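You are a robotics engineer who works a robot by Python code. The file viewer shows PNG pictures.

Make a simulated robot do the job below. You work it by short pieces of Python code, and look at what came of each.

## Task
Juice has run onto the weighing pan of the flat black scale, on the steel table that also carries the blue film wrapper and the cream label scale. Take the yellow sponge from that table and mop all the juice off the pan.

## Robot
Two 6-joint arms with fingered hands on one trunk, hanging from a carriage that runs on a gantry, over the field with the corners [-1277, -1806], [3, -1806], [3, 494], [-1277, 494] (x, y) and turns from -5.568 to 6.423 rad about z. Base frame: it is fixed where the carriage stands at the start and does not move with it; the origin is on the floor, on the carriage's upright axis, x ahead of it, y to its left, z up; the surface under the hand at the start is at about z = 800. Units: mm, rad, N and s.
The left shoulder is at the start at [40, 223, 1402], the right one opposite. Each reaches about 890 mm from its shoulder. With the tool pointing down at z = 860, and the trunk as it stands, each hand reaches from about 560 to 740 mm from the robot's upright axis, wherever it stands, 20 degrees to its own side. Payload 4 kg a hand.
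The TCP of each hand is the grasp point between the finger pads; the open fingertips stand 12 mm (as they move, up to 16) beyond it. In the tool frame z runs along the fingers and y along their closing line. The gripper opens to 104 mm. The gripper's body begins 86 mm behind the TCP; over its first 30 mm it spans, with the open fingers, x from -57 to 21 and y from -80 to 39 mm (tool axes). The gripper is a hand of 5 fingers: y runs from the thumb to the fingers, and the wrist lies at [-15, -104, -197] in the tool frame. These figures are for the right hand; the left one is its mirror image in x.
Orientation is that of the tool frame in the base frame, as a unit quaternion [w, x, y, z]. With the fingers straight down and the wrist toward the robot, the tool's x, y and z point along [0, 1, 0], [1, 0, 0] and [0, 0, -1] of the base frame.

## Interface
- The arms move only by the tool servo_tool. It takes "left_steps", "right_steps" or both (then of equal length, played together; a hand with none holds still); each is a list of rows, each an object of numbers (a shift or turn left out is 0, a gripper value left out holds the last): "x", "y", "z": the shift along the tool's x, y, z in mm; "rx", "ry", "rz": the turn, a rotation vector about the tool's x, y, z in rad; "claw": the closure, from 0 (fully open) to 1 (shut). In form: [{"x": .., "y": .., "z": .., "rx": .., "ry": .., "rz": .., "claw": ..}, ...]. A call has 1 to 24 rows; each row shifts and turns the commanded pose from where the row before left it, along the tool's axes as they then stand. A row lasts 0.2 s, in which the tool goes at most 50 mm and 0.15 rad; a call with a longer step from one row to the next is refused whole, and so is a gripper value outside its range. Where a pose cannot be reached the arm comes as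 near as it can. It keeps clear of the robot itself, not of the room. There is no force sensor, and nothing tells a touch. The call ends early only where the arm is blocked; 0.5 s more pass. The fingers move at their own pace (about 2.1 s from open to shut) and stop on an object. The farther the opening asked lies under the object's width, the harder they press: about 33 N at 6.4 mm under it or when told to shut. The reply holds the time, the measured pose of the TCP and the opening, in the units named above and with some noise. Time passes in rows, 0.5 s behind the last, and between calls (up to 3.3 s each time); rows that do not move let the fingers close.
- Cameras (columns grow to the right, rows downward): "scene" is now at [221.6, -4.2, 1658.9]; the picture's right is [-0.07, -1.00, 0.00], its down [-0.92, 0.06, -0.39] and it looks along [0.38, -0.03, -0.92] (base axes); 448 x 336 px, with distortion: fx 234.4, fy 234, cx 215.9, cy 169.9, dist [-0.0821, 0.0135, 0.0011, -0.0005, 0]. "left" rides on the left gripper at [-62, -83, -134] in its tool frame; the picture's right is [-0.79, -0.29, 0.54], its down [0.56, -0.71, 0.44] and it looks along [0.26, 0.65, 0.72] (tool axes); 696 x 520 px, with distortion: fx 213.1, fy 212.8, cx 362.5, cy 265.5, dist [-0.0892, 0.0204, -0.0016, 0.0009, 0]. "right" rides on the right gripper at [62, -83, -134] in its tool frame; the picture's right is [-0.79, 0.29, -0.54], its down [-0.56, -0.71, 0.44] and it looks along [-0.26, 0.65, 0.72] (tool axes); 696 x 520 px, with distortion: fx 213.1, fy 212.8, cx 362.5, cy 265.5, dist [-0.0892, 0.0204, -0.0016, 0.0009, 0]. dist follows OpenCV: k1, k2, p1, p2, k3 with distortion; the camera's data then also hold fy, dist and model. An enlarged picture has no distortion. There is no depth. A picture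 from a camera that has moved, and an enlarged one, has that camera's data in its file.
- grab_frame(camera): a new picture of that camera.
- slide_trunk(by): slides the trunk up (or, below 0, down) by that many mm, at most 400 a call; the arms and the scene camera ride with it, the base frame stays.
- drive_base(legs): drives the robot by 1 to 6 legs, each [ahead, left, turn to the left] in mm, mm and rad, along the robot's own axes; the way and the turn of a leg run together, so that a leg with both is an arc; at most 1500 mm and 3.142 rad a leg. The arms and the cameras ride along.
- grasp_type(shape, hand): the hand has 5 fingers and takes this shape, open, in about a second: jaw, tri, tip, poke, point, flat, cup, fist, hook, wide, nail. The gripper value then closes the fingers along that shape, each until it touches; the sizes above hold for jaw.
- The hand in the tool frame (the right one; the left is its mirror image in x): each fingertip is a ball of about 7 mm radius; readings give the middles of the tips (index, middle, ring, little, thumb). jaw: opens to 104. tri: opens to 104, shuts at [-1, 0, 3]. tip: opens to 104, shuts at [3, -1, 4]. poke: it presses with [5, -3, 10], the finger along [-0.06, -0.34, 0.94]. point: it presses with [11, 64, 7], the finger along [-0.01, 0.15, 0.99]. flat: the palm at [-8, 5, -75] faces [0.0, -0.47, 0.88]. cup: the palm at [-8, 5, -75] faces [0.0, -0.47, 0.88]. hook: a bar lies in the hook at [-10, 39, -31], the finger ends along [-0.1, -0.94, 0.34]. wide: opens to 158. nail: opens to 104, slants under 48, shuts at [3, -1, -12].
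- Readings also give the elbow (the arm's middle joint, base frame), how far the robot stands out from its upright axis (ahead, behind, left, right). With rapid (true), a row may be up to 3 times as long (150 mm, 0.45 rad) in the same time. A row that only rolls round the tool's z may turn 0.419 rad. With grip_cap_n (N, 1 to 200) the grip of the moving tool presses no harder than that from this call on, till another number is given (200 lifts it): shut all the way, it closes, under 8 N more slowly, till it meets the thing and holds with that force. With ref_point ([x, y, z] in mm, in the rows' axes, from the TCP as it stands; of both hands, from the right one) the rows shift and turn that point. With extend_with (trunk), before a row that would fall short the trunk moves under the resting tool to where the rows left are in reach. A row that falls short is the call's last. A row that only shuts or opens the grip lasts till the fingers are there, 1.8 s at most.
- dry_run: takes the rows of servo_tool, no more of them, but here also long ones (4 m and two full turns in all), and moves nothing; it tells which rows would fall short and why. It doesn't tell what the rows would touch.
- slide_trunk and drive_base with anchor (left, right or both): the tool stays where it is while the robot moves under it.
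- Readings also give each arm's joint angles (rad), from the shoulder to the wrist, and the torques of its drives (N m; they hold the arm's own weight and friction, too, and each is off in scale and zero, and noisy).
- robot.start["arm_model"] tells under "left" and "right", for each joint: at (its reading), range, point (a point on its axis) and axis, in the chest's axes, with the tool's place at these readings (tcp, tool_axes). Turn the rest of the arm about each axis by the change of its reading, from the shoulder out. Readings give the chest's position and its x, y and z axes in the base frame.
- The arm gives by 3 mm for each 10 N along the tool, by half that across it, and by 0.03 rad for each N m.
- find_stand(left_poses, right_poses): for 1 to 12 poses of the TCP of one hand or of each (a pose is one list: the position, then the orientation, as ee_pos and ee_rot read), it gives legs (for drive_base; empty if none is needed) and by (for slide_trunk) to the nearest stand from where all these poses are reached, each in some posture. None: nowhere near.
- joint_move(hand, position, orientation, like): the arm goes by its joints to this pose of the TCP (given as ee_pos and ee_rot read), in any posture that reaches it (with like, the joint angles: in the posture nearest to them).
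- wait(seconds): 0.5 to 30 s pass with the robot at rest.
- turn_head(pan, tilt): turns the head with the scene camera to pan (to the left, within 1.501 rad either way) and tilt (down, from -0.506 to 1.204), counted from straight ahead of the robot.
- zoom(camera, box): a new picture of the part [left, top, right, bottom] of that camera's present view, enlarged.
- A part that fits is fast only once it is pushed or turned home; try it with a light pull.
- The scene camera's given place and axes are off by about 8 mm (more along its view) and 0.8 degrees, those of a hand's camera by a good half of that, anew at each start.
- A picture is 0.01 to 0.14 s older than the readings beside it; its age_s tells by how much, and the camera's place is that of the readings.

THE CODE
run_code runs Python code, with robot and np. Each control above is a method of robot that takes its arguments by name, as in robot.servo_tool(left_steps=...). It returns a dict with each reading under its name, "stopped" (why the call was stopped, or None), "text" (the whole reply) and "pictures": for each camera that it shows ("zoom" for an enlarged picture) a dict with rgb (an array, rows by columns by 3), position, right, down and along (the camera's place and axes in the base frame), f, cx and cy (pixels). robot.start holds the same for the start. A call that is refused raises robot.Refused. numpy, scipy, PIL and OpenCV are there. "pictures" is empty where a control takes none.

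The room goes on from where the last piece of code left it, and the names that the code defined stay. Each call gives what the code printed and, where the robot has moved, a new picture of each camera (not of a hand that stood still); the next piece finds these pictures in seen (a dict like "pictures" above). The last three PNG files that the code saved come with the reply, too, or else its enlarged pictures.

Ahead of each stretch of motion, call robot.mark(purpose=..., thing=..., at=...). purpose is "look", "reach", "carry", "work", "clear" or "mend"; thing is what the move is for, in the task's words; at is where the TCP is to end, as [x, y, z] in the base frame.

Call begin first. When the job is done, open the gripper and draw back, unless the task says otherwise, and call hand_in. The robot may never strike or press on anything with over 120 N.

Request:
begin()

```text
The code runs in /workdir/runs/start0.
t: 0.0
left_ee_pos: [592.4, 424.2, 1084.2]
left_ee_rot: [0.0, 0.707, 0.707, 0.001]
left_gripper_width: 103.7
left_shape: jaw
left_fingertips: [[-11.0, 58.7, 3.2], [9.8, 59.6, 4.3], [30.7, 59.0, -0.2], [54.1, 54.7, -18.4], [-0.2, -57.8, 1.3]]
left_joint angles: [0.478, 0.457, 0.0, 1.655, 0.454, -1.478, 0.037]
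left_joint torques: [14.71, 5.33, -1.7, 8.31, -0.73, 0.6, -0.08]
left_elbow: [210.4, 374.4, 1142.2]
right_ee_pos: [514.5, -350.0, 1149.1]
right_ee_rot: [-0.001, 0.707, 0.707, 0.001]
right_gripper_width: 103.6
right_shape: jaw
right_fingertips: [[11.3, 57.7, 1.9], [-9.7, 59.0, 3.5], [-31.2, 58.6, 0.0], [-55.0, 54.7, -17.9], [0.3, -59.3, 2.2]]
right_joint angles: [0.386, 0.391, 0.0, 2.115, 0.389, -1.817, 0.204]
right_joint torques: [15.06, 4.82, 0.47, 5.1, -0.9, 0.47, -0.14]
right_elbow: [188.5, -350.9, 1117.0]
trunk travel left (down, up): [-575.0, 225.0]
robot x, y, heading: [-2.6, -1.1, 0.004]
stands out: [668.0, 94.0, 487.0, 422.0]
chest position: [0.0, 0.3, 1402.2]
chest axes: [[1.0, 0.0, 0.0], [0.0, 1.0, 0.0], [0.0, 0.0, 1.0]]
head pan, tilt: [-0.066, 1.175]
at 0 s; pictures: scene, right, left
```

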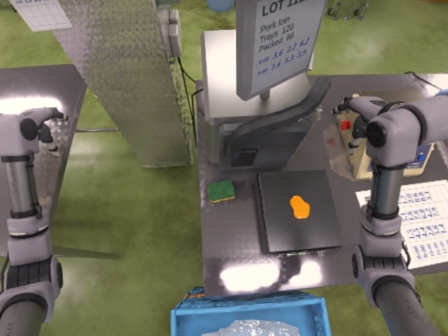

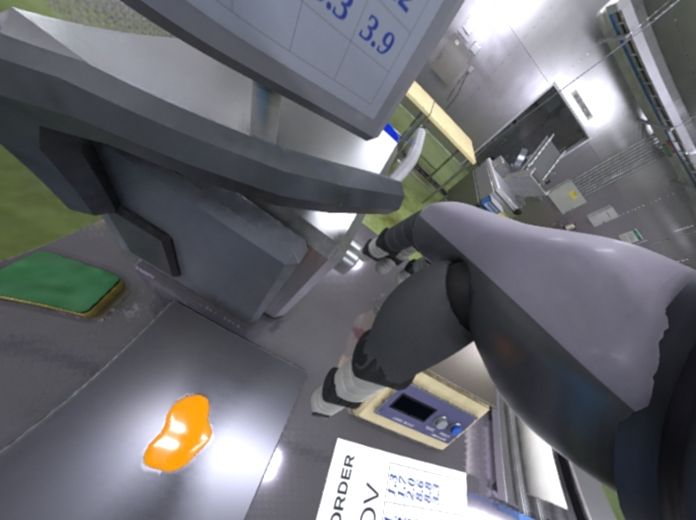

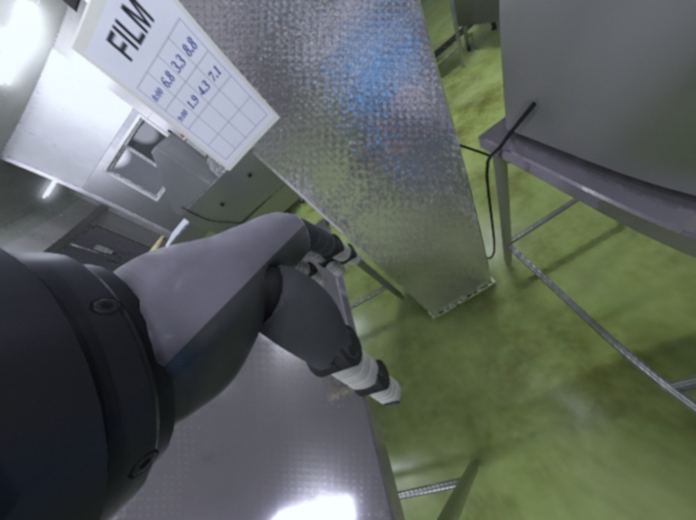

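```python
import numpy as np, cv2
from PIL import Image
print(robot.start.keys())
for k,v in robot.start['pictures'].items():
    print(k,{a:b for a,b in v.items() if a!='rgb'})
print(robot.start['arm_model'])
print(robot.start['text'])
z1=robot.zoom(camera='scene',box=[185,140,365,275])
print({a:b for a,b in z1['pictures']['zoom'].items() if a!='rgb'}, z1['pictures']['zoom']['rgb'].shape)
z2=robot.zoom(camera='scene',box=[185,165,260,221])
z3=robot.zoom(camera='right',box=[0,220,160,340])
```

```text
dict_keys(['stopped', 'text', 't', 'left_ee_pos', 'left_ee_rot', 'left_gripper_width', 'left_shape', 'left_fingertips', 'left_joint angles', 'left_joint torques', 'left_elbow', 'right_ee_pos', 'right_ee_rot', 'right_gripper_width', 'right_shape', 'right_fingertips', 'right_joint angles', 'right_joint torques', 'right_elbow', 'trunk travel left (down, up)', 'robot x, y, heading', 'stands out', 'chest position', 'chest axes', 'head pan, tilt', 'pictures', 'arm_model'])
scene {'position': array([ 221.6,   -4.2, 1658.9]), 'right': array([-0.0671, -0.9977,  0.    ]), 'down': array([-0.9207,  0.0619, -0.3852]), 'along': array([ 0.3844, -0.0259, -0.9228]), 'f': 234.4, 'cx': 215.9, 'cy': 169.9, 'fy': 234.0, 'dist': array([-0.0821,  0.0135,  0.0011, -0.0005,  0.    ]), 'model': 'radial', 'age_s': 0.022}
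right {'position': array([ 432.1, -288.6, 1281.9]), 'right': array([ 0.29  , -0.788 ,  0.5432]), 'down': array([-0.7058, -0.5593, -0.4347]), 'along': array([ 0.6464, -0.2573, -0.7183]), 'f': 213.1, 'cx': 362.5, 'cy': 265.5, 'fy': 212.8, 'dist': array([-0.0892,  0.0204, -0.0016,  0.0009,  0.    ]), 'model': 'radial', 'age_s': 0.022}
left {'position': array([ 510.5,  363.8, 1220.9]), 'right': array([-0.2882, -0.7887, -0.5431]), 'down': array([-0.7061,  0.5581, -0.4358]), 'along': array([ 0.6467,  0.2578, -0.7178]), 'f': 213.1, 'cx': 362.5, 'cy': 265.5, 'fy': 212.8, 'dist': array([-0.0892,  0.0204, -0.0016,  0.0009,  0.    ]), 'model': 'radial', 'age_s': 0.047}
{'left': {'at': [0.47787, 0.45815, 0.0, 1.65405, 0.45326, -1.4776, 0.037], 'range': [[-1.15192, 2.96706], [-0.40143, 2.56563], [0.0, 0.0], [0.03491, 2.51327], [-2.86234, 2.86234], [-2.00713, 2.00713], [-3.00197, 3.00197]], 'point': [[40.0, 152.4, 0.0], [40.0, 223.0, 0.0], [82.6, 268.6, -82.2], [208.8, 375.2, -260.1], [307.6, 384.9, -231.2], [488.1, 439.7, -119.6], [521.2, 439.7, -163.5]], 'axis': [[0.0, -1.0, 0.0], [0.888, 0.0, 0.4598], [0.0, 0.0, 0.0], [0.2034, -0.8969, -0.3927], [-0.8506, 0.0368, -0.5245], [-0.0295, -0.9993, -0.0222], [-0.6018, 0.0, 0.7986]], 'slides': [False, False, False, False, False, False, False], 'tcp': [592.5, 424.7, -316.9], 'tool_axes': [[0.0, 1.0, 0.0], [1.0, 0.0, 0.0], [0.0, 0.0, -1.0]]}, 'right': {'at': [0.38642, 0.3913, 0.0, 2.11482, 0.38973, -1.81636, 0.20385], 'range': [[-1.15192, 2.96706], [-0.40143, 2.56563], [0.0, 0.0], [0.03491, 2.51327], [-2.86234, 2.86234], [-2.00713, 2.00713], [-3.00197, 3.00197]], 'point': [[40.0, -152.3, 0.0], [40.0, -223.0, 0.0], [76.0, -262.4, -88.4], [187.9, -354.2, -283.2], [272.0, -344.6, -223.8], [410.7, -364.4, -55.4], [443.8, -364.4, -99.3]], 'axis':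 [[0.0, -1.0, 0.0], [-0.9263, 0.0, -0.3769], [0.0, 0.0, 0.0], [-0.1437, -0.9244, 0.3532], [0.6123, 0.1974, 0.7656], [0.1624, -0.9791, 0.1225], [0.6017, -0.0002, -0.7987]], 'slides': [False, False, False, False, False, False, False], 'tcp': [515.1, -349.5, -252.6], 'tool_axes': [[-0.0007, 1.0, -0.0007], [1.0, 0.0007, -0.0001], [-0.0001, -0.0007, -1.0]]}}
t: 0.0
left_ee_pos: [592.4, 424.2, 1084.2]
left_ee_rot: [0.0, 0.707, 0.707, 0.001]
left_gripper_width: 103.7
left_shape: jaw
left_fingertips: [[-11.0, 58.7, 3.2], [9.8, 59.6, 4.3], [30.7, 59.0, -0.2], [54.1, 54.7, -18.4], [-0.2, -57.8, 1.3]]
left_joint angles: [0.478, 0.457, 0.0, 1.655, 0.454, -1.478, 0.037]
left_joint torques: [14.71, 5.33, -1.7, 8.31, -0.73, 0.6, -0.08]
left_elbow: [210.4, 374.4, 1142.2]
right_ee_pos: [514.5, -350.0, 1149.1]
right_ee_rot: [-0.001, 0.707, 0.707, 0.001]
right_gripper_width: 103.6
right_shape: jaw
right_fingertips: [[11.3, 57.7, 1.9], [-9.7, 59.0, 3.5], [-31.2, 58.6, 0.0], [-55.0, 54.7, -17.9], [0.3, -59.3, 2.2]]
right_joint angles: [0.386, 0.391, 0.0, 2.115, 0.389, -1.817, 0.204]
right_joint torques: [15.06, 4.82, 0.47, 5.1, -0.9, 0.47, -0.14]
right_elbow: [188.5, -350.9, 1117.0]
trunk travel left (down, up): [-575.0, 225.0]
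robot x, y, heading: [-2.6, -1.1, 0.004]
stands out: [668.0, 94.0, 487.0, 422.0]
chest position: [0.0, 0.3, 1402.2]
chest axes: [[1.0, 0.0, 0.0], [0.0, 1.0, 0.0], [0.0, 0.0, 1.0]]
head pan, tilt: [-0.066, 1.175]
{'position': array([ 221.6,   -4.2, 1658.9]), 'right': array([-0.0671, -0.9977,  0.    ]), 'down': array([-0.9207,  0.0619, -0.3852]), 'along': array([ 0.3844, -0.0259, -0.9228]), 'f': 550.6, 'cx': 76.6, 'cy': 73.2, 'age_s': 0.022} (333, 448, 3)
at 0 s; pictures: 002_zoom.png, 003_zoom.png, 004_zoom.png
```

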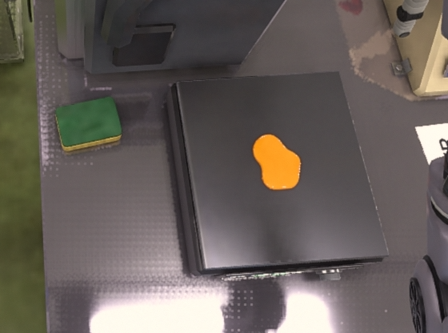

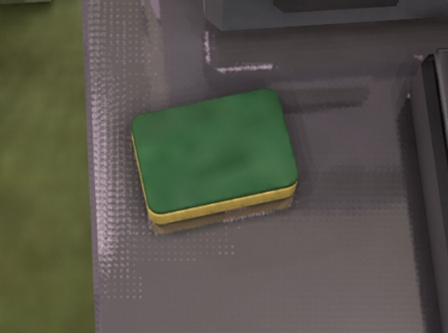

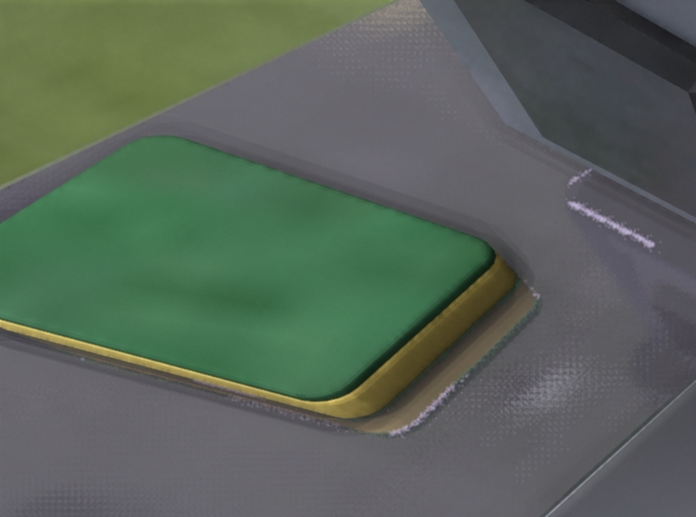

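```python
def ray(p,u,v):
    if 'dist' in p and p.get('dist') is not None:
        K=np.array([[p['f'],0,p['cx']],[0,p.get('fy',p['f']),p['cy']],[0,0,1]])
        q=cv2.undistortPointsIter(np.array([[[u,v]]],float),K,np.array(p['dist'],float),None,None,(3,100,1e-9))[0,0]
    else:
        q=np.array([(u-p['cx'])/p['f'],(v-p['cy'])/p.get('fy',p['f'])])
    d=q[0]*np.array(p['right'])+q[1]*np.array(p['down'])+np.array(p['along'])
    return np.array(p['position'],float),d/np.linalg.norm(d)
def onz(p,u,v,z):
    o,d=ray(p,u,v); return o+d*(z-o[2])/d[2]
def tri(*obs):
    A=np.zeros((3,3));b=np.zeros(3);rs=[ray(*o) for o in obs]
    for o,d in rs:
        M=np.eye(3)-np.outer(d,d);A+=M;b+=M@o
    x=np.linalg.solve(A,b)
    return x,[float(np.linalg.norm(np.cross(x-o,d))) for o,d in rs]
def proj(p,X):
    X=np.atleast_2d(np.array(X,float))-p['position']
    c=np.stack([X@p['right'],X@p['down'],X@p['along']],1)
    K=np.array([[p['f'],0,p['cx']],[0,p.get('fy',p['f']),p['cy']],[0,0,1]])
    d=np.array(p['dist'],float) if p.get('dist') is not None else np.zeros(5)
    return cv2.projectPoints(c,np.zeros(3),np.zeros(3),K,d)[0][:,0]
def save(p,name,s=2,pts=None):
    im=cv2.resize(np.ascontiguousarray(p['rgb']),None,fx=s,fy=s,interpolation=cv2.INTER_CUBIC)
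    if pts is not None:
        for u,v in proj(p,pts):
            cv2.circle(im,(int((u+.5)*s),int((v+.5)*s)),3,(255,0,0),-1)
    Image.fromarray(im).save(name)
np.set_printoptions(precision=1,suppress=True)
S0=robot.start['pictures']
Z1=z1['pictures']['zoom'];Z2=z2['pictures']['zoom'];Z3=z3['pictures']['zoom']
Z4=robot.zoom(camera='right',box=[0,220,400,520])['pictures']['zoom']
save(S0['scene'],'a.png',3);save(Z1,'b.png',2);save(Z4,'c.png',1.5)
```

```text
at 0 s; pictures: a.png, b.png, c.png
```

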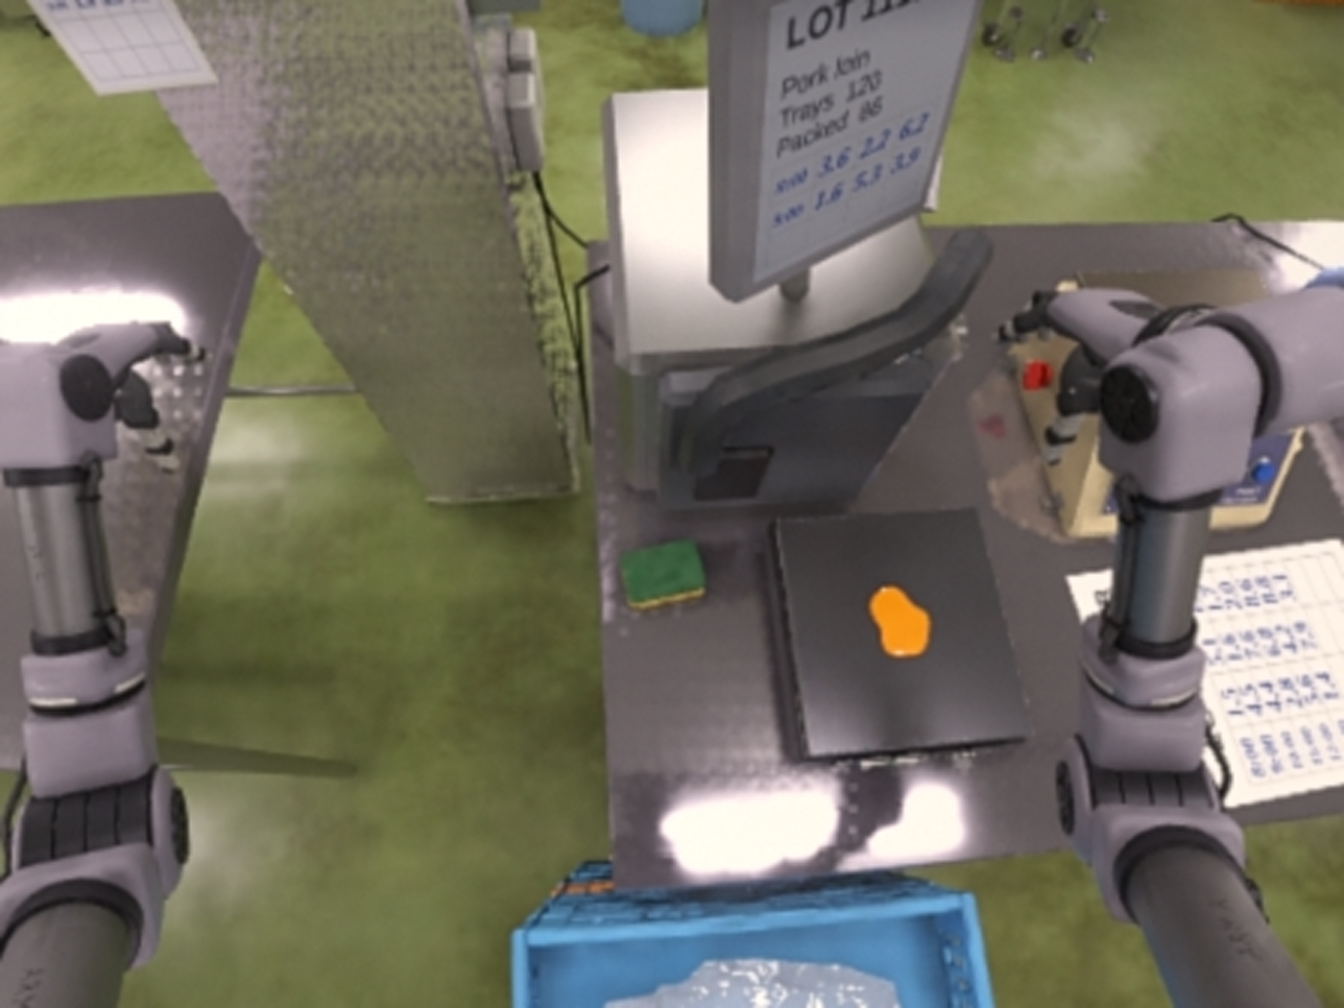

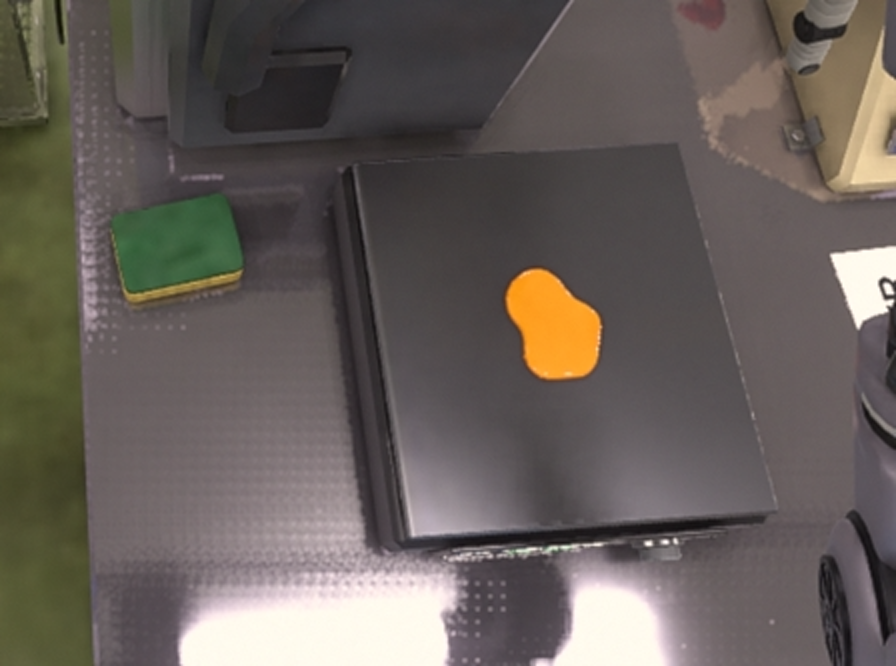

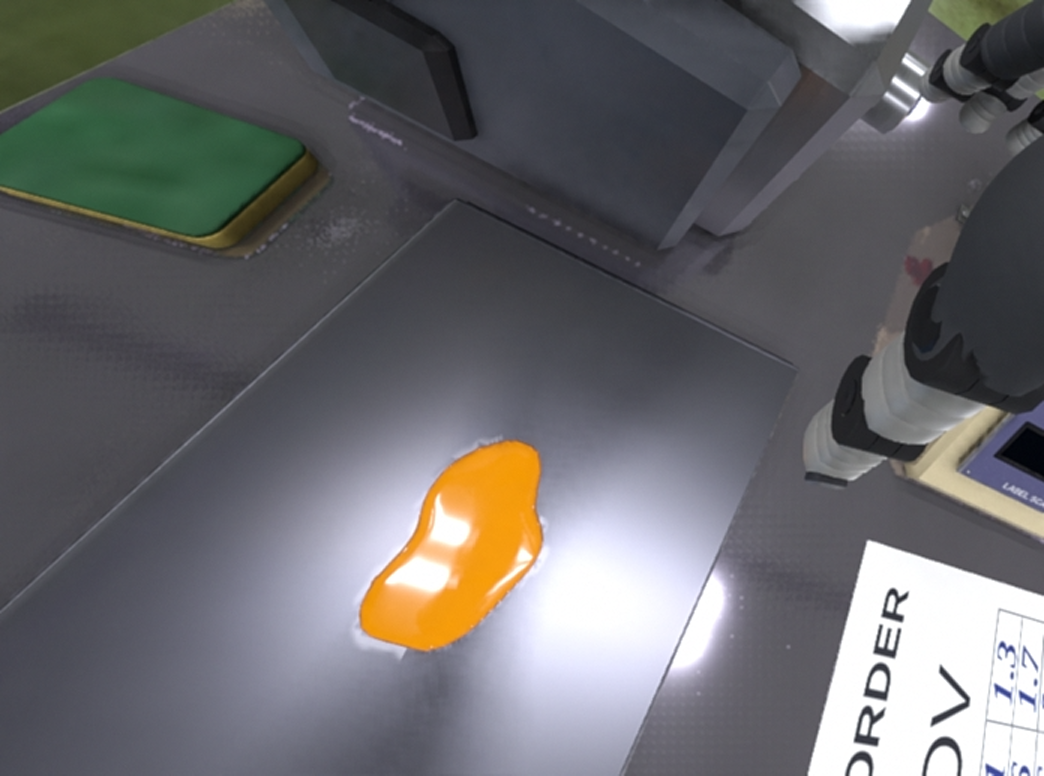

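```python
def B(u,v): return (Z1,(u+.5)/2-.5,(v+.5)/2-.5)
def C(u,v): return (Z4,(u+.5)/1.5-.5,(v+.5)/1.5-.5)
print('pan FL',tri(B(353,165),C(456,200)))
print('pan FR',tri(B(678,144),C(797,368)))
print('paper',tri(B(831,253),C(868,541)))
print('stain',tri(B(703,12),C(918,270)))
print('machine FR bottom',tri(B(481,128),C(662,249)))
print('sponge far right',tri((Z2,277,89),(Z3,503,248)))
print('sponge near right',tri((Z2,299,183),(Z3,335,408)))
print('sponge far left',tri((Z2,129,116),(Z3,160,128)))
def blob(p):
    r=p['rgb'].astype(int)
    m=((r[...,0]>180)&(r[...,0]-r[...,2]>110)&(r[...,0]-r[...,1]>40)).astype(np.uint8)
    cs,_=cv2.findContours(m,cv2.RETR_EXTERNAL,cv2.CHAIN_APPROX_NONE)
    return max(cs,key=cv2.contourArea)[:,0]
for z in [820,830,840,850,860]:
    for p in (Z1,Z4):
        P=np.array([onz(p,u,v,z) for u,v in blob(p)])
        print(z,P.min(0),P.max(0))
```

```text
pan FL (array([ 507.5, -172.8,  902.6]), [4.769038878672548, 4.769038878672427])
pan FR (array([ 496. , -392.2,  945.6]), [0.31945299252150616, 0.3194529925214117])
paper (array([ 431.4, -520.5,  870.3]), [3.747026164452881, 3.7470261644528216])
stain (array([ 638.2, -488.7,  862. ]), [5.318953124708388, 5.318953124708333])
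machine FR bottom (array([ 543. , -282.5,  874.2]), [4.341986216173304, 4.34198621617361])
sponge far right (array([507.3, -82.3, 857.5]), [4.370462933204892, 4.370462933204901])
sponge near right (array([447.6, -91. , 853.5]), [4.804841925018559, 4.8048419250186])
sponge far left (array([496.5,   9.6, 853.5]), [5.121285151678175, 5.121285151678243])
820 [ 361.1 -362.1  820. ] [ 445.8 -293.3  820. ]
820 [ 322.6 -328.8  820. ] [ 412.6 -256.7  820. ]
830 [ 359.4 -357.8  830. ] [ 443.2 -289.9  830. ]
830 [ 325.  -327.9  830. ] [ 413.  -257.4  830. ]
840 [ 357.8 -353.5  840. ] [ 440.5 -286.4  840. ]
840 [ 327.3 -327.1  840. ] [ 413.4 -258.1  840. ]
850 [ 356.1 -349.3  850. ] [ 437.8 -283.   850. ]
850 [ 329.7 -326.2  850. ] [ 413.8 -258.8  850. ]
860 [ 354.4 -345.   860. ] [ 435.1 -279.5  860. ]
860 [ 332.1 -325.3  860. ] [ 414.3 -259.4  860. ]
at 0 s; pictures: none, as the robot has not moved
```

```python
Zh=robot.zoom(camera='scene',box=[320,85,420,160])['pictures']['zoom']
Zl=robot.zoom(camera='scene',box=[0,90,100,165])['pictures']['zoom']
Zm=robot.zoom(camera='scene',box=[190,60,350,180])['pictures']['zoom']
from scipy.spatial.transform import Rotation as Rot
def Rq(q): return Rot.from_quat([q[1],q[2],q[3],q[0]]).as_matrix()
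def tips(r,h): return np.array(r[h+'_ee_pos'])+np.array(r[h+'_fingertips'])@Rq(r[h+'_ee_rot']).T
save(Zh,'a.png',2,tips(robot.start,'right'));save(Zl,'b.png',2,tips(robot.start,'left'));save(Zm,'c.png',2.5)
```

```text
at 0 s; pictures: a.png, b.png, c.png
```

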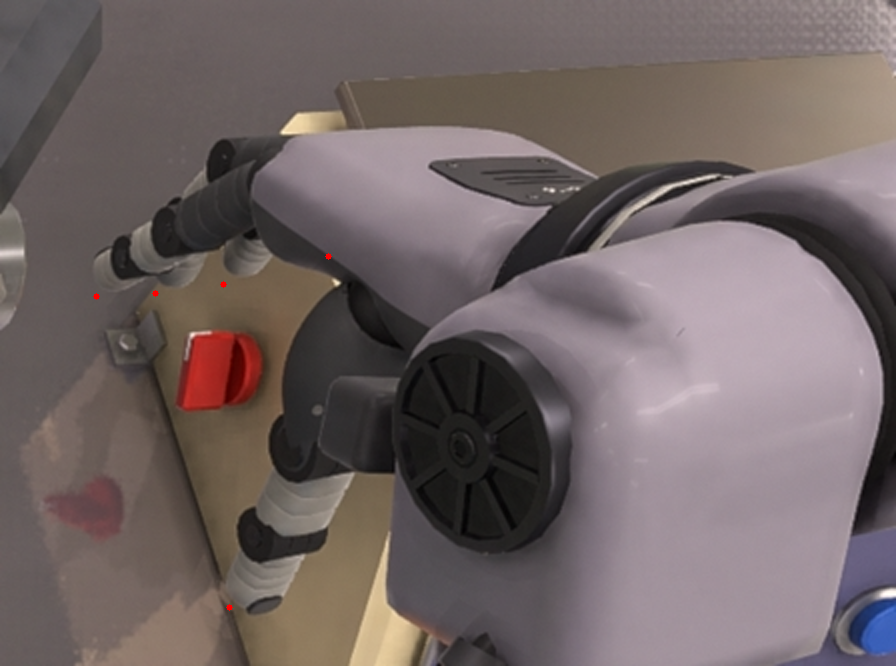

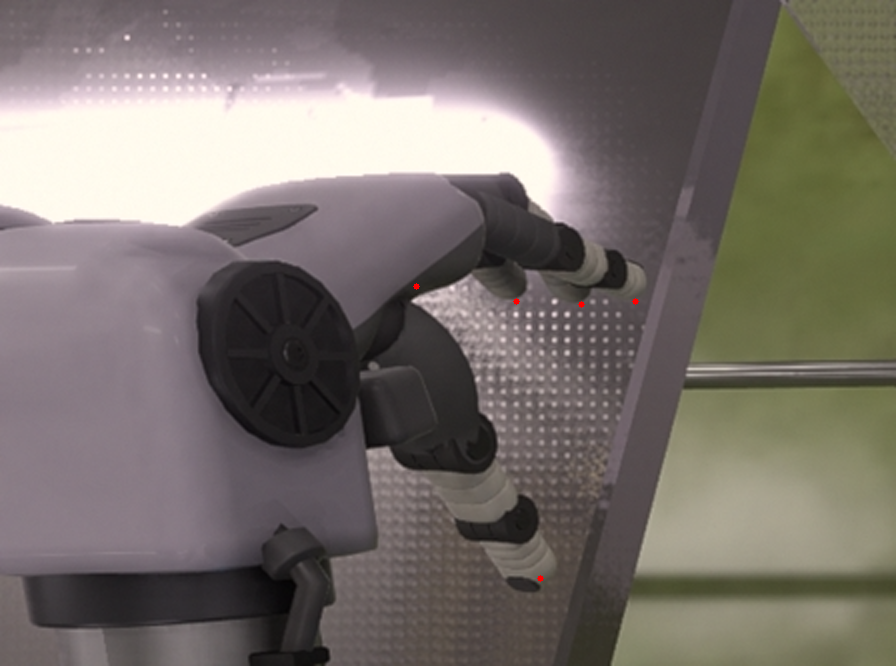

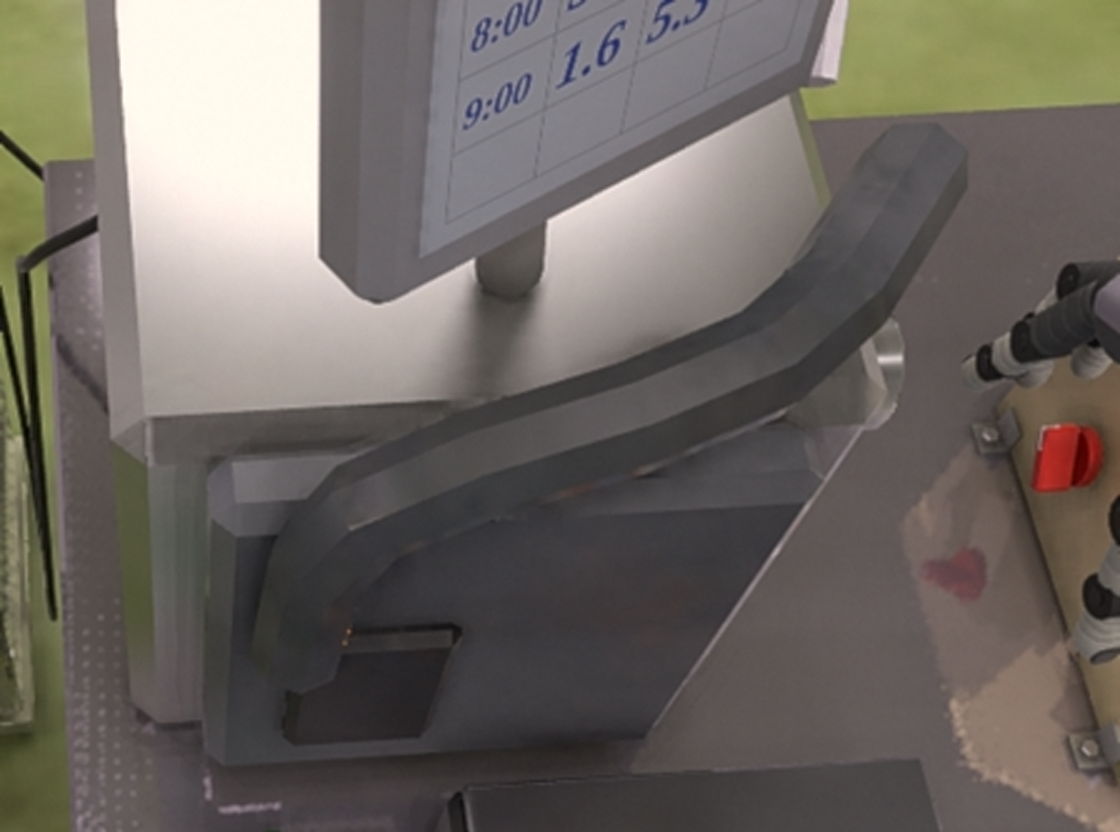

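```python
save(S0['right'],'a.png',2,tips(robot.start,'right'));save(S0['left'],'b.png',2,tips(robot.start,'left'))
Zt=robot.zoom(camera='right',box=[270,210,450,440])['pictures']['zoom']
save(Zt,'c.png',1.5,tips(robot.start,'right'))
```

```text
at 0 s; pictures: a.png, b.png, c.png
```

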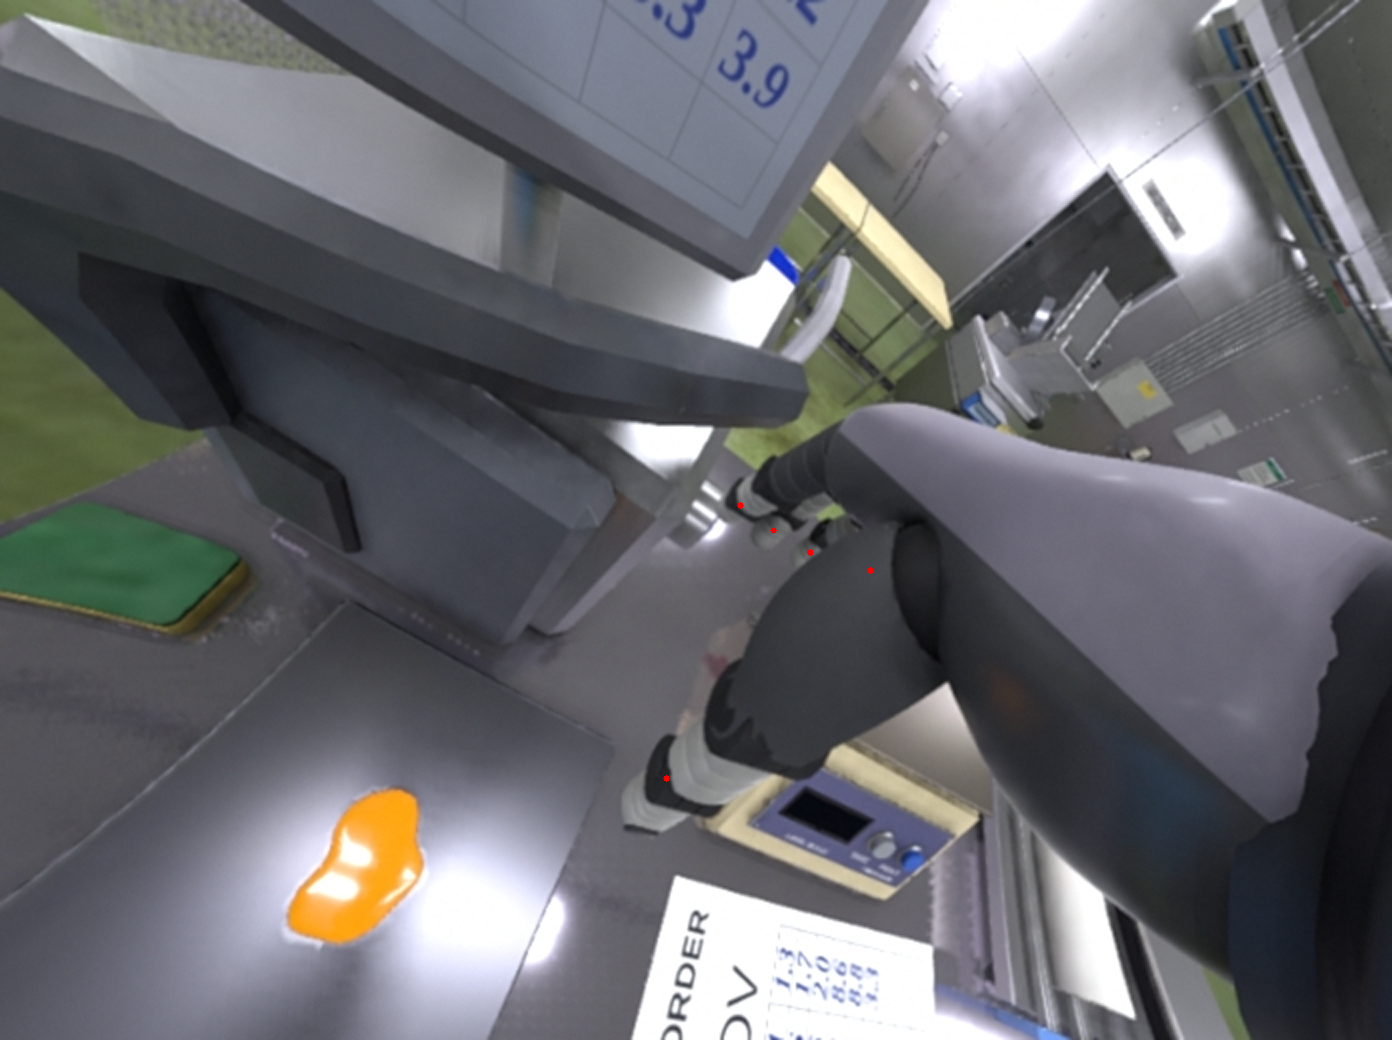

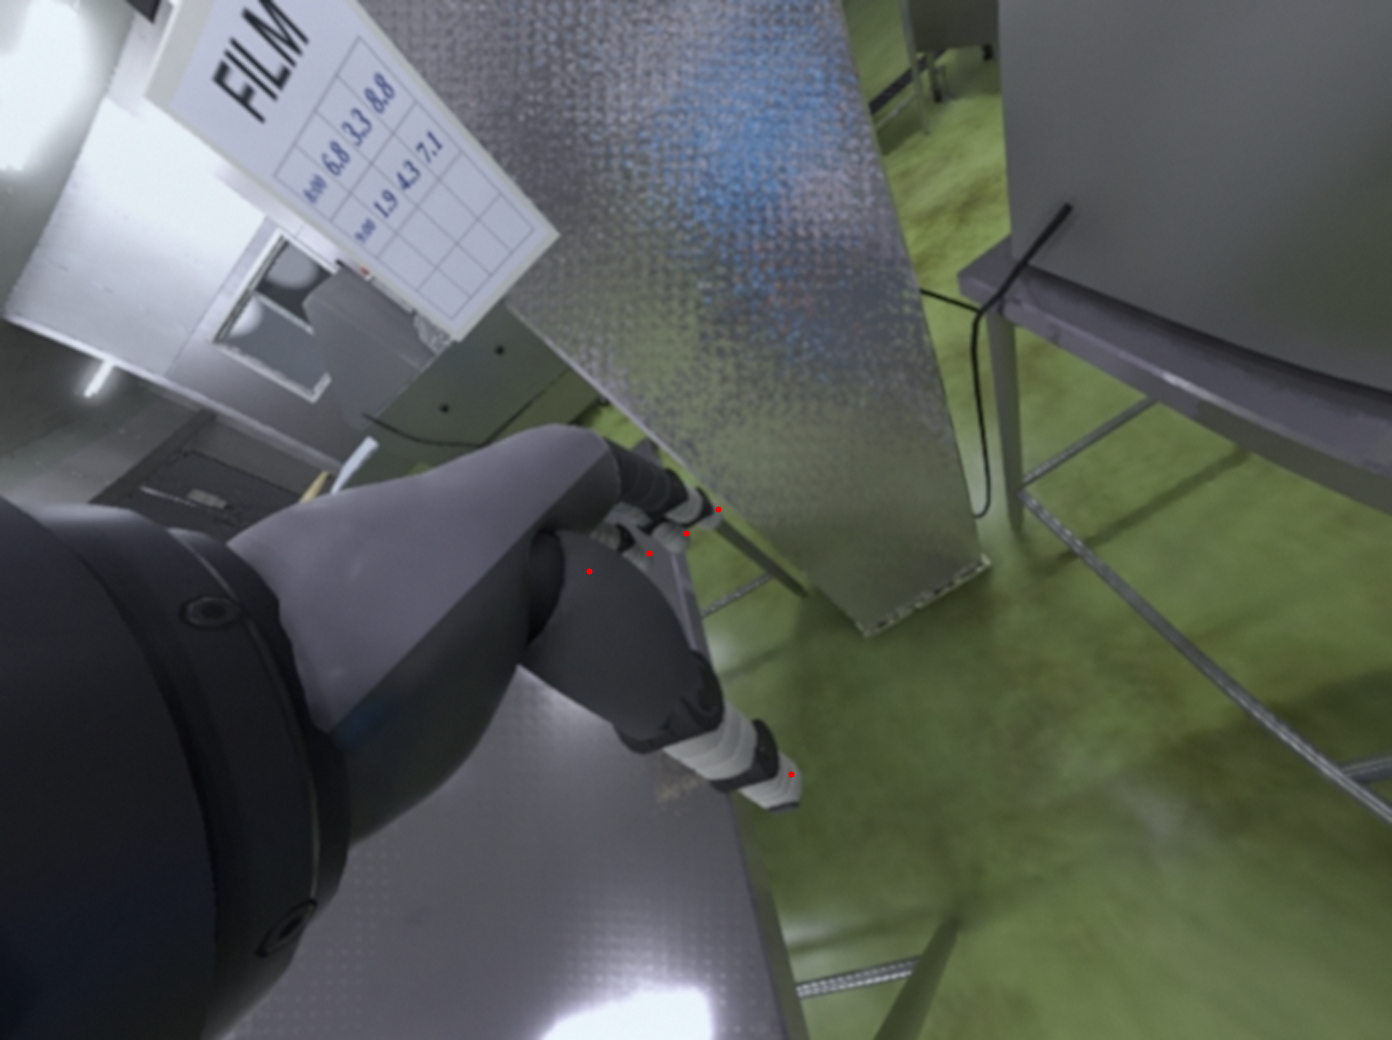

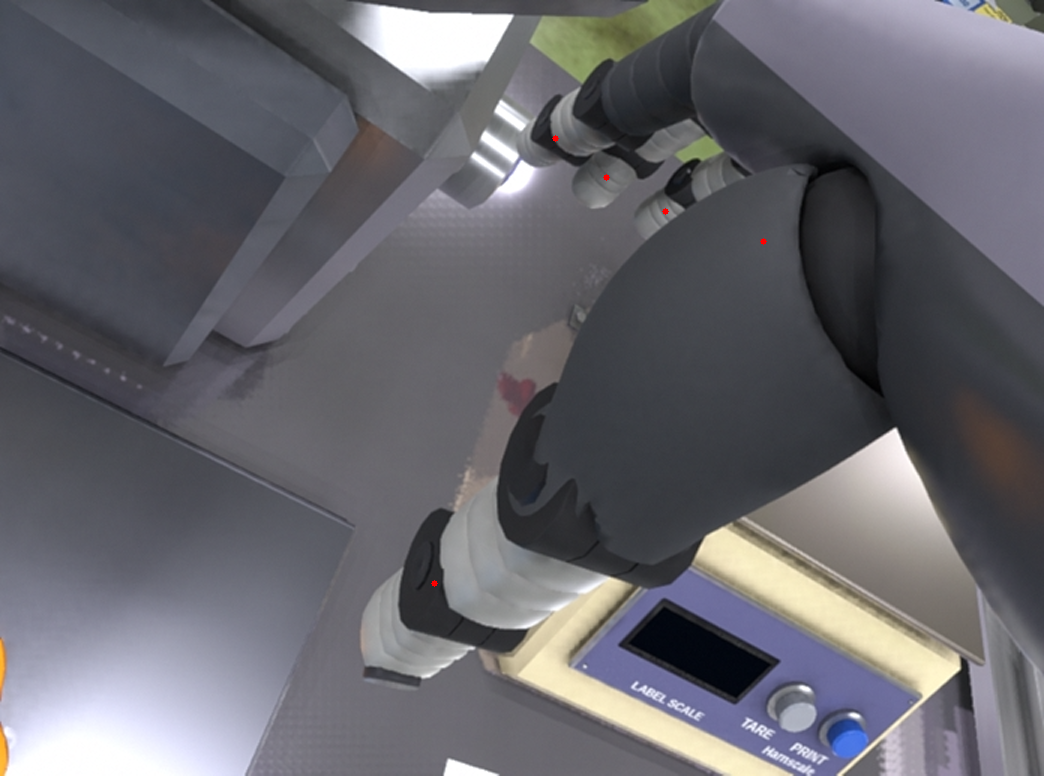

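```python
from scipy.optimize import least_squares
def px(p,cam,s): 
    return lambda u,v:(cam,p,(u+.5)/s-.5,(v+.5)/s-.5)
b_=px(Z1,'scene',2); c_=px(Z4,'right',1.5); h_=px(Zh,'scene',2); l_=px(Zl,'scene',2); m_=px(Zm,'scene',2.5)
r_=px(S0['right'],'right',2); L_=px(S0['left'],'left',2); t_=px(Zt,'right',1.5); a_=px(S0['scene'],'scene',3)
z2_=px(Z2,'scene',1); z3_=px(Z3,'right',1)
CAL={c:np.zeros(6) for c in('scene','right','left')}
def cor(cam,p,cal=None):
    e=(cal or CAL)[cam]
    R=np.stack([p['right'],p['down'],p['along']],1)
    U,_,Vt=np.linalg.svd(R);R=U@Vt
    R2=R@Rot.from_rotvec(e[3:]).as_matrix()
    q=dict(p);q['position']=np.array(p['position'])+R@e[:3];q['right'],q['down'],q['along']=R2.T
    return q
tr=tips(robot.start,'right');tl=tips(robot.start,'left')
known=[(tr[0],h_(112,272),2),(tr[1],h_(177,270),2),(tr[2],h_(243,258),2),(tr[4],h_(250,588),2),
 (tl[0],l_(627,279),2),(tl[1],l_(570,285),2),(tl[2],l_(508,280),2),(tl[4],l_(532,565),2),
 (tr[0],t_(541,143),2),(tr[1],t_(597,184),2),(tr[2],t_(657,218),2),(tr[4],t_(400,635),2.5),
 (tl[0],L_(710,514),2),(tl[1],L_(677,540),2),(tl[4],L_(780,787),2.5)]
PTS={'panFL':([b_(353,165),c_(456,200)],'pan'),'panFR':([b_(678,144),c_(797,368)],'pan'),
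 'paper':([b_(831,253),c_(868,541)],'table'),'stain':([b_(703,12),c_(918,270)],'table'),
 'machFR':([b_(481,128),c_(662,249)],None),
 'spFR':([z2_(277,89),z3_(503,248)],'sp'),'spNR':([z2_(299,183),z3_(335,408)],'sp'),'spFL':([z2_(129,116),z3_(160,128)],'sp'),
 'tabFL':([m_(46,161),L_(957,274)],'table'),
 'colR':([a_(579,490),L_(992,564)],'floor'),'colL':([a_(425,501),L_(868,637)],'floor'),
 'filmR':([a_(218,81),L_(560,235)],None),'filmL':([a_(98,96),L_(458,342)],None),
 'plateTR':([m_(461,628),c_(452,42)],None),
 'doorTR':([m_(823,478),t_(314,138)],None),
 'handleEnd':([m_(930,140),r_(800,388)],None),
 'signR':([m_(806,84),r_(748,276)],None),
}
def BA(verbose=True):
    names=list(PTS);groups=sorted({g for _,g in PTS.values() if g and g!='floor'})
    X0=[tri(*[(cor(c,p),u,v) for c,p,u,v in PTS[n][0]])[0] for n in names]
    g0=[np.mean([X0[i][2] for i,n in enumerate(names) if PTS[n][1]==g]) for g in groups]
    x0=np.r_[np.concatenate([CAL[c] for c in CAL]),np.ravel(X0),g0]
    rc={}
    def nrm(p,u,v):
        k=(id(p),u,v)
        if k not in rc:
            o,d=ray(p,u,v);R=np.stack([p['right'],p['down'],p['along']],1);d=np.linalg.solve(R,d);rc[k]=d/np.linalg.norm(d)
        return rc[k]
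    def res(x,det=False):
        cal={c:x[6*i:6*i+6] for i,c in enumerate(CAL)};out=[];D={};cc={}
        def lat(X,ob):
            c,p,u,v=ob
            if id(p) not in cc:
                q=cor(c,p,cal);cc[id(p)]=(q['position'],np.stack([q['right'],q['down'],q['along']],1))
            o,R=cc[id(p)];d=R@nrm(p,u,v);return np.cross(X-o,d),np.linalg.norm(X-o)
        for c in cal:
            s=1 if c=='scene' else .6
            out+=list(cal[c]/(s*np.array([5,5,8,.009,.009,.009])))
        for k,(X,ob,s) in enumerate(known):
            e,_=lat(X,ob);out+=list(e/s);D['k%d'%k]=round(np.linalg.norm(e),1)
        for i,n in enumerate(names):
            X=x[18+3*i:21+3*i];es=[]
            for ob in PTS[n][0]:
                e,r=lat(X,ob);out+=list(e/((.5+.0015*r)*(5 if n in('handleEnd','signR') else 1)));es.append(round(float(np.linalg.norm(e)),1))
            g=PTS[n][1]
            if g=='floor': out.append(X[2]/10)
            elif g: out.append((X[2]-x[18+3*len(names)+groups.index(g)])/.7)
            D[n]=(X,es)
        return D if det else np.array(out)
    s=least_squares(res,x0,loss='soft_l1',x_scale='jac')
    for i,c in enumerate(CAL): CAL[c]=s.x[6*i:6*i+6].copy()
    D=res(s.x,True);sd=np.sqrt(np.diag(np.linalg.inv(s.jac.T@s.jac)))
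    if verbose:
        for c in CAL: print(c,CAL[c][:3],np.degrees(CAL[c][3:]))
        print([float(v) for k,v in D.items() if k[0]=='k' and k[1:].isdigit()])
        for i,n in enumerate(names): print(n,D[n],'sd',sd[18+3*i:21+3*i])
    return {n:D[n][0] for n in names}
W=BA()
```

```text
scene [-3.   0.4  6.8] [-0.5  0.   0.1]
right [ 3.5 -1.3  8.2] [ 0.   0.1 -0.2]
left [ 3.6 -2.2  0.7] [ 0.2 -0.1  0. ]
[1.1, 0.9, 0.8, 0.0, 0.9, 0.7, 0.8, 1.2, 0.8, 0.6, 0.3, 2.5, 0.7, 1.1, 0.9]
panFL (array([ 514.6, -172.9,  876.6]), [0.4, 0.2]) sd [3.1 1.9 7.3]
panFR (array([ 515.6, -418.5,  876.7]), [3.3, 0.8]) sd [3.3 4.  7.3]
paper (array([ 441.7, -567.5,  786.4]), [4.6, 1.1]) sd [3.  4.7 6.3]
stain (array([ 675. , -529. ,  786.3]), [3.7, 1.0]) sd [4.  4.3 6.3]
machFR (array([ 555.4, -288.9,  835.6]), [0.6, 0.2]) sd [3.8 2.6 9.3]
spFR (array([513.9, -79.2, 831.4]), [0.9, 0.5]) sd [3.2 1.7 7.3]
spNR (array([451.2, -89.5, 831.3]), [1.7, 0.8]) sd [2.7 2.  7.3]
spFL (array([501.4,  14.1, 831.4]), [0.6, 0.3]) sd [3.1 1.8 7.3]
tabFL (array([1051.3,   41.2,  786.3]), [1.4, 0.6]) sd [6.7 2.7 6.2]
colR (array([964.6, 128.4,  -2.4]), [2.7, 1.6]) sd [6.9 4.5 9.6]
colL (array([961.2, 518.5,   4.6]), [4.2, 1.9]) sd [ 7.2  5.4 11.1]
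filmR (array([ 967.1,  420.6, 1158.8]), [1.1, 0.4]) sd [6.5 2.9 3.5]
filmL (array([ 961.5,  558.6, 1161.1]), [0.7, 0.2]) sd [7.5 4.8 3.8]
plateTR (array([ 550.5, -155.9,  998. ]), [0.3, 0.1]) sd [3.2 1.8 5.6]
doorTR (array([ 554.3, -286.7, 1110.8]), [1.5, 0.3]) sd [3.6 1.9 5. ]
handleEnd (array([ 687.1, -346.6, 1153.3]), [1.3, 0.4]) sd [18.8  7.2 12.2]
signR (array([ 690.2, -282.2, 1182.7]), [0.5, 0.1]) sd [14.5  4.5  8.5]
at 0 s; pictures: none, as the robot has not moved
```

```python
Za=robot.zoom(camera='right',box=[0,0,330,300])['pictures']['zoom']
Zb=robot.zoom(camera='scene',box=[200,110,290,178])['pictures']['zoom']
def gam(p,name,s,g=.6):
    im=cv2.resize(np.ascontiguousarray(p['rgb']),None,fx=s,fy=s,interpolation=cv2.INTER_CUBIC)
    Image.fromarray((255*(im/255.)**g).astype(np.uint8)).save(name)
gam(Za,'a.png',1.7);gam(Zb,'b.png',2.3)
def R_(ob): return ray(cor(ob[0],ob[1]),ob[2],ob[3])
def T_(*obs): return tri(*[(cor(c,p),u,v) for c,p,u,v in obs])
def Z_(ob,z): return onz(cor(ob[0],ob[1]),ob[2],ob[3],z)
sc=[(295,670),(310,580),(360,510),(500,460),(640,415),(780,360),(850,270),(925,150)]
rc=np.array([(0,130),(130,190),(300,255),(440,310),(550,350),(680,380),(800,388)],float)
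rcs=np.concatenate([np.linspace(rc[i],rc[i+1],20) for i in range(len(rc)-1)])
for s in sc:
    L=[(T_(m_(*s),r_(*q)),q) for q in rcs]
    b=min(L,key=lambda t:t[0][1][0]);print(s,b[0][0],round(b[0][1][0],1),b[1])
```

```text
(295, 670) [ 520.1  -68.8 1098.7] 30.6 [  0. 130.]
(310, 580) [ 535.3  -74.2 1108.2] 12.4 [  0. 130.]
(360, 510) [ 542.7  -93.5 1123.6] 0.0 [ 54.7 155.3]
(500, 460) [ 552.7 -148.  1138. ] 0.0 [282.1 248.2]
(640, 415) [ 562.3 -201.7 1149.5] 0.3 [440. 310.]
(780, 360) [ 573.7 -253.9 1163.4] 0.0 [584.2 357.9]
(850, 270) [ 619.4 -294.4 1156.4] 0.1 [698.9 381.3]
(925, 150) [ 681.1 -342.2 1153.6] 0.7 [793.7 387.6]
at 0 s; pictures: a.png, b.png
```

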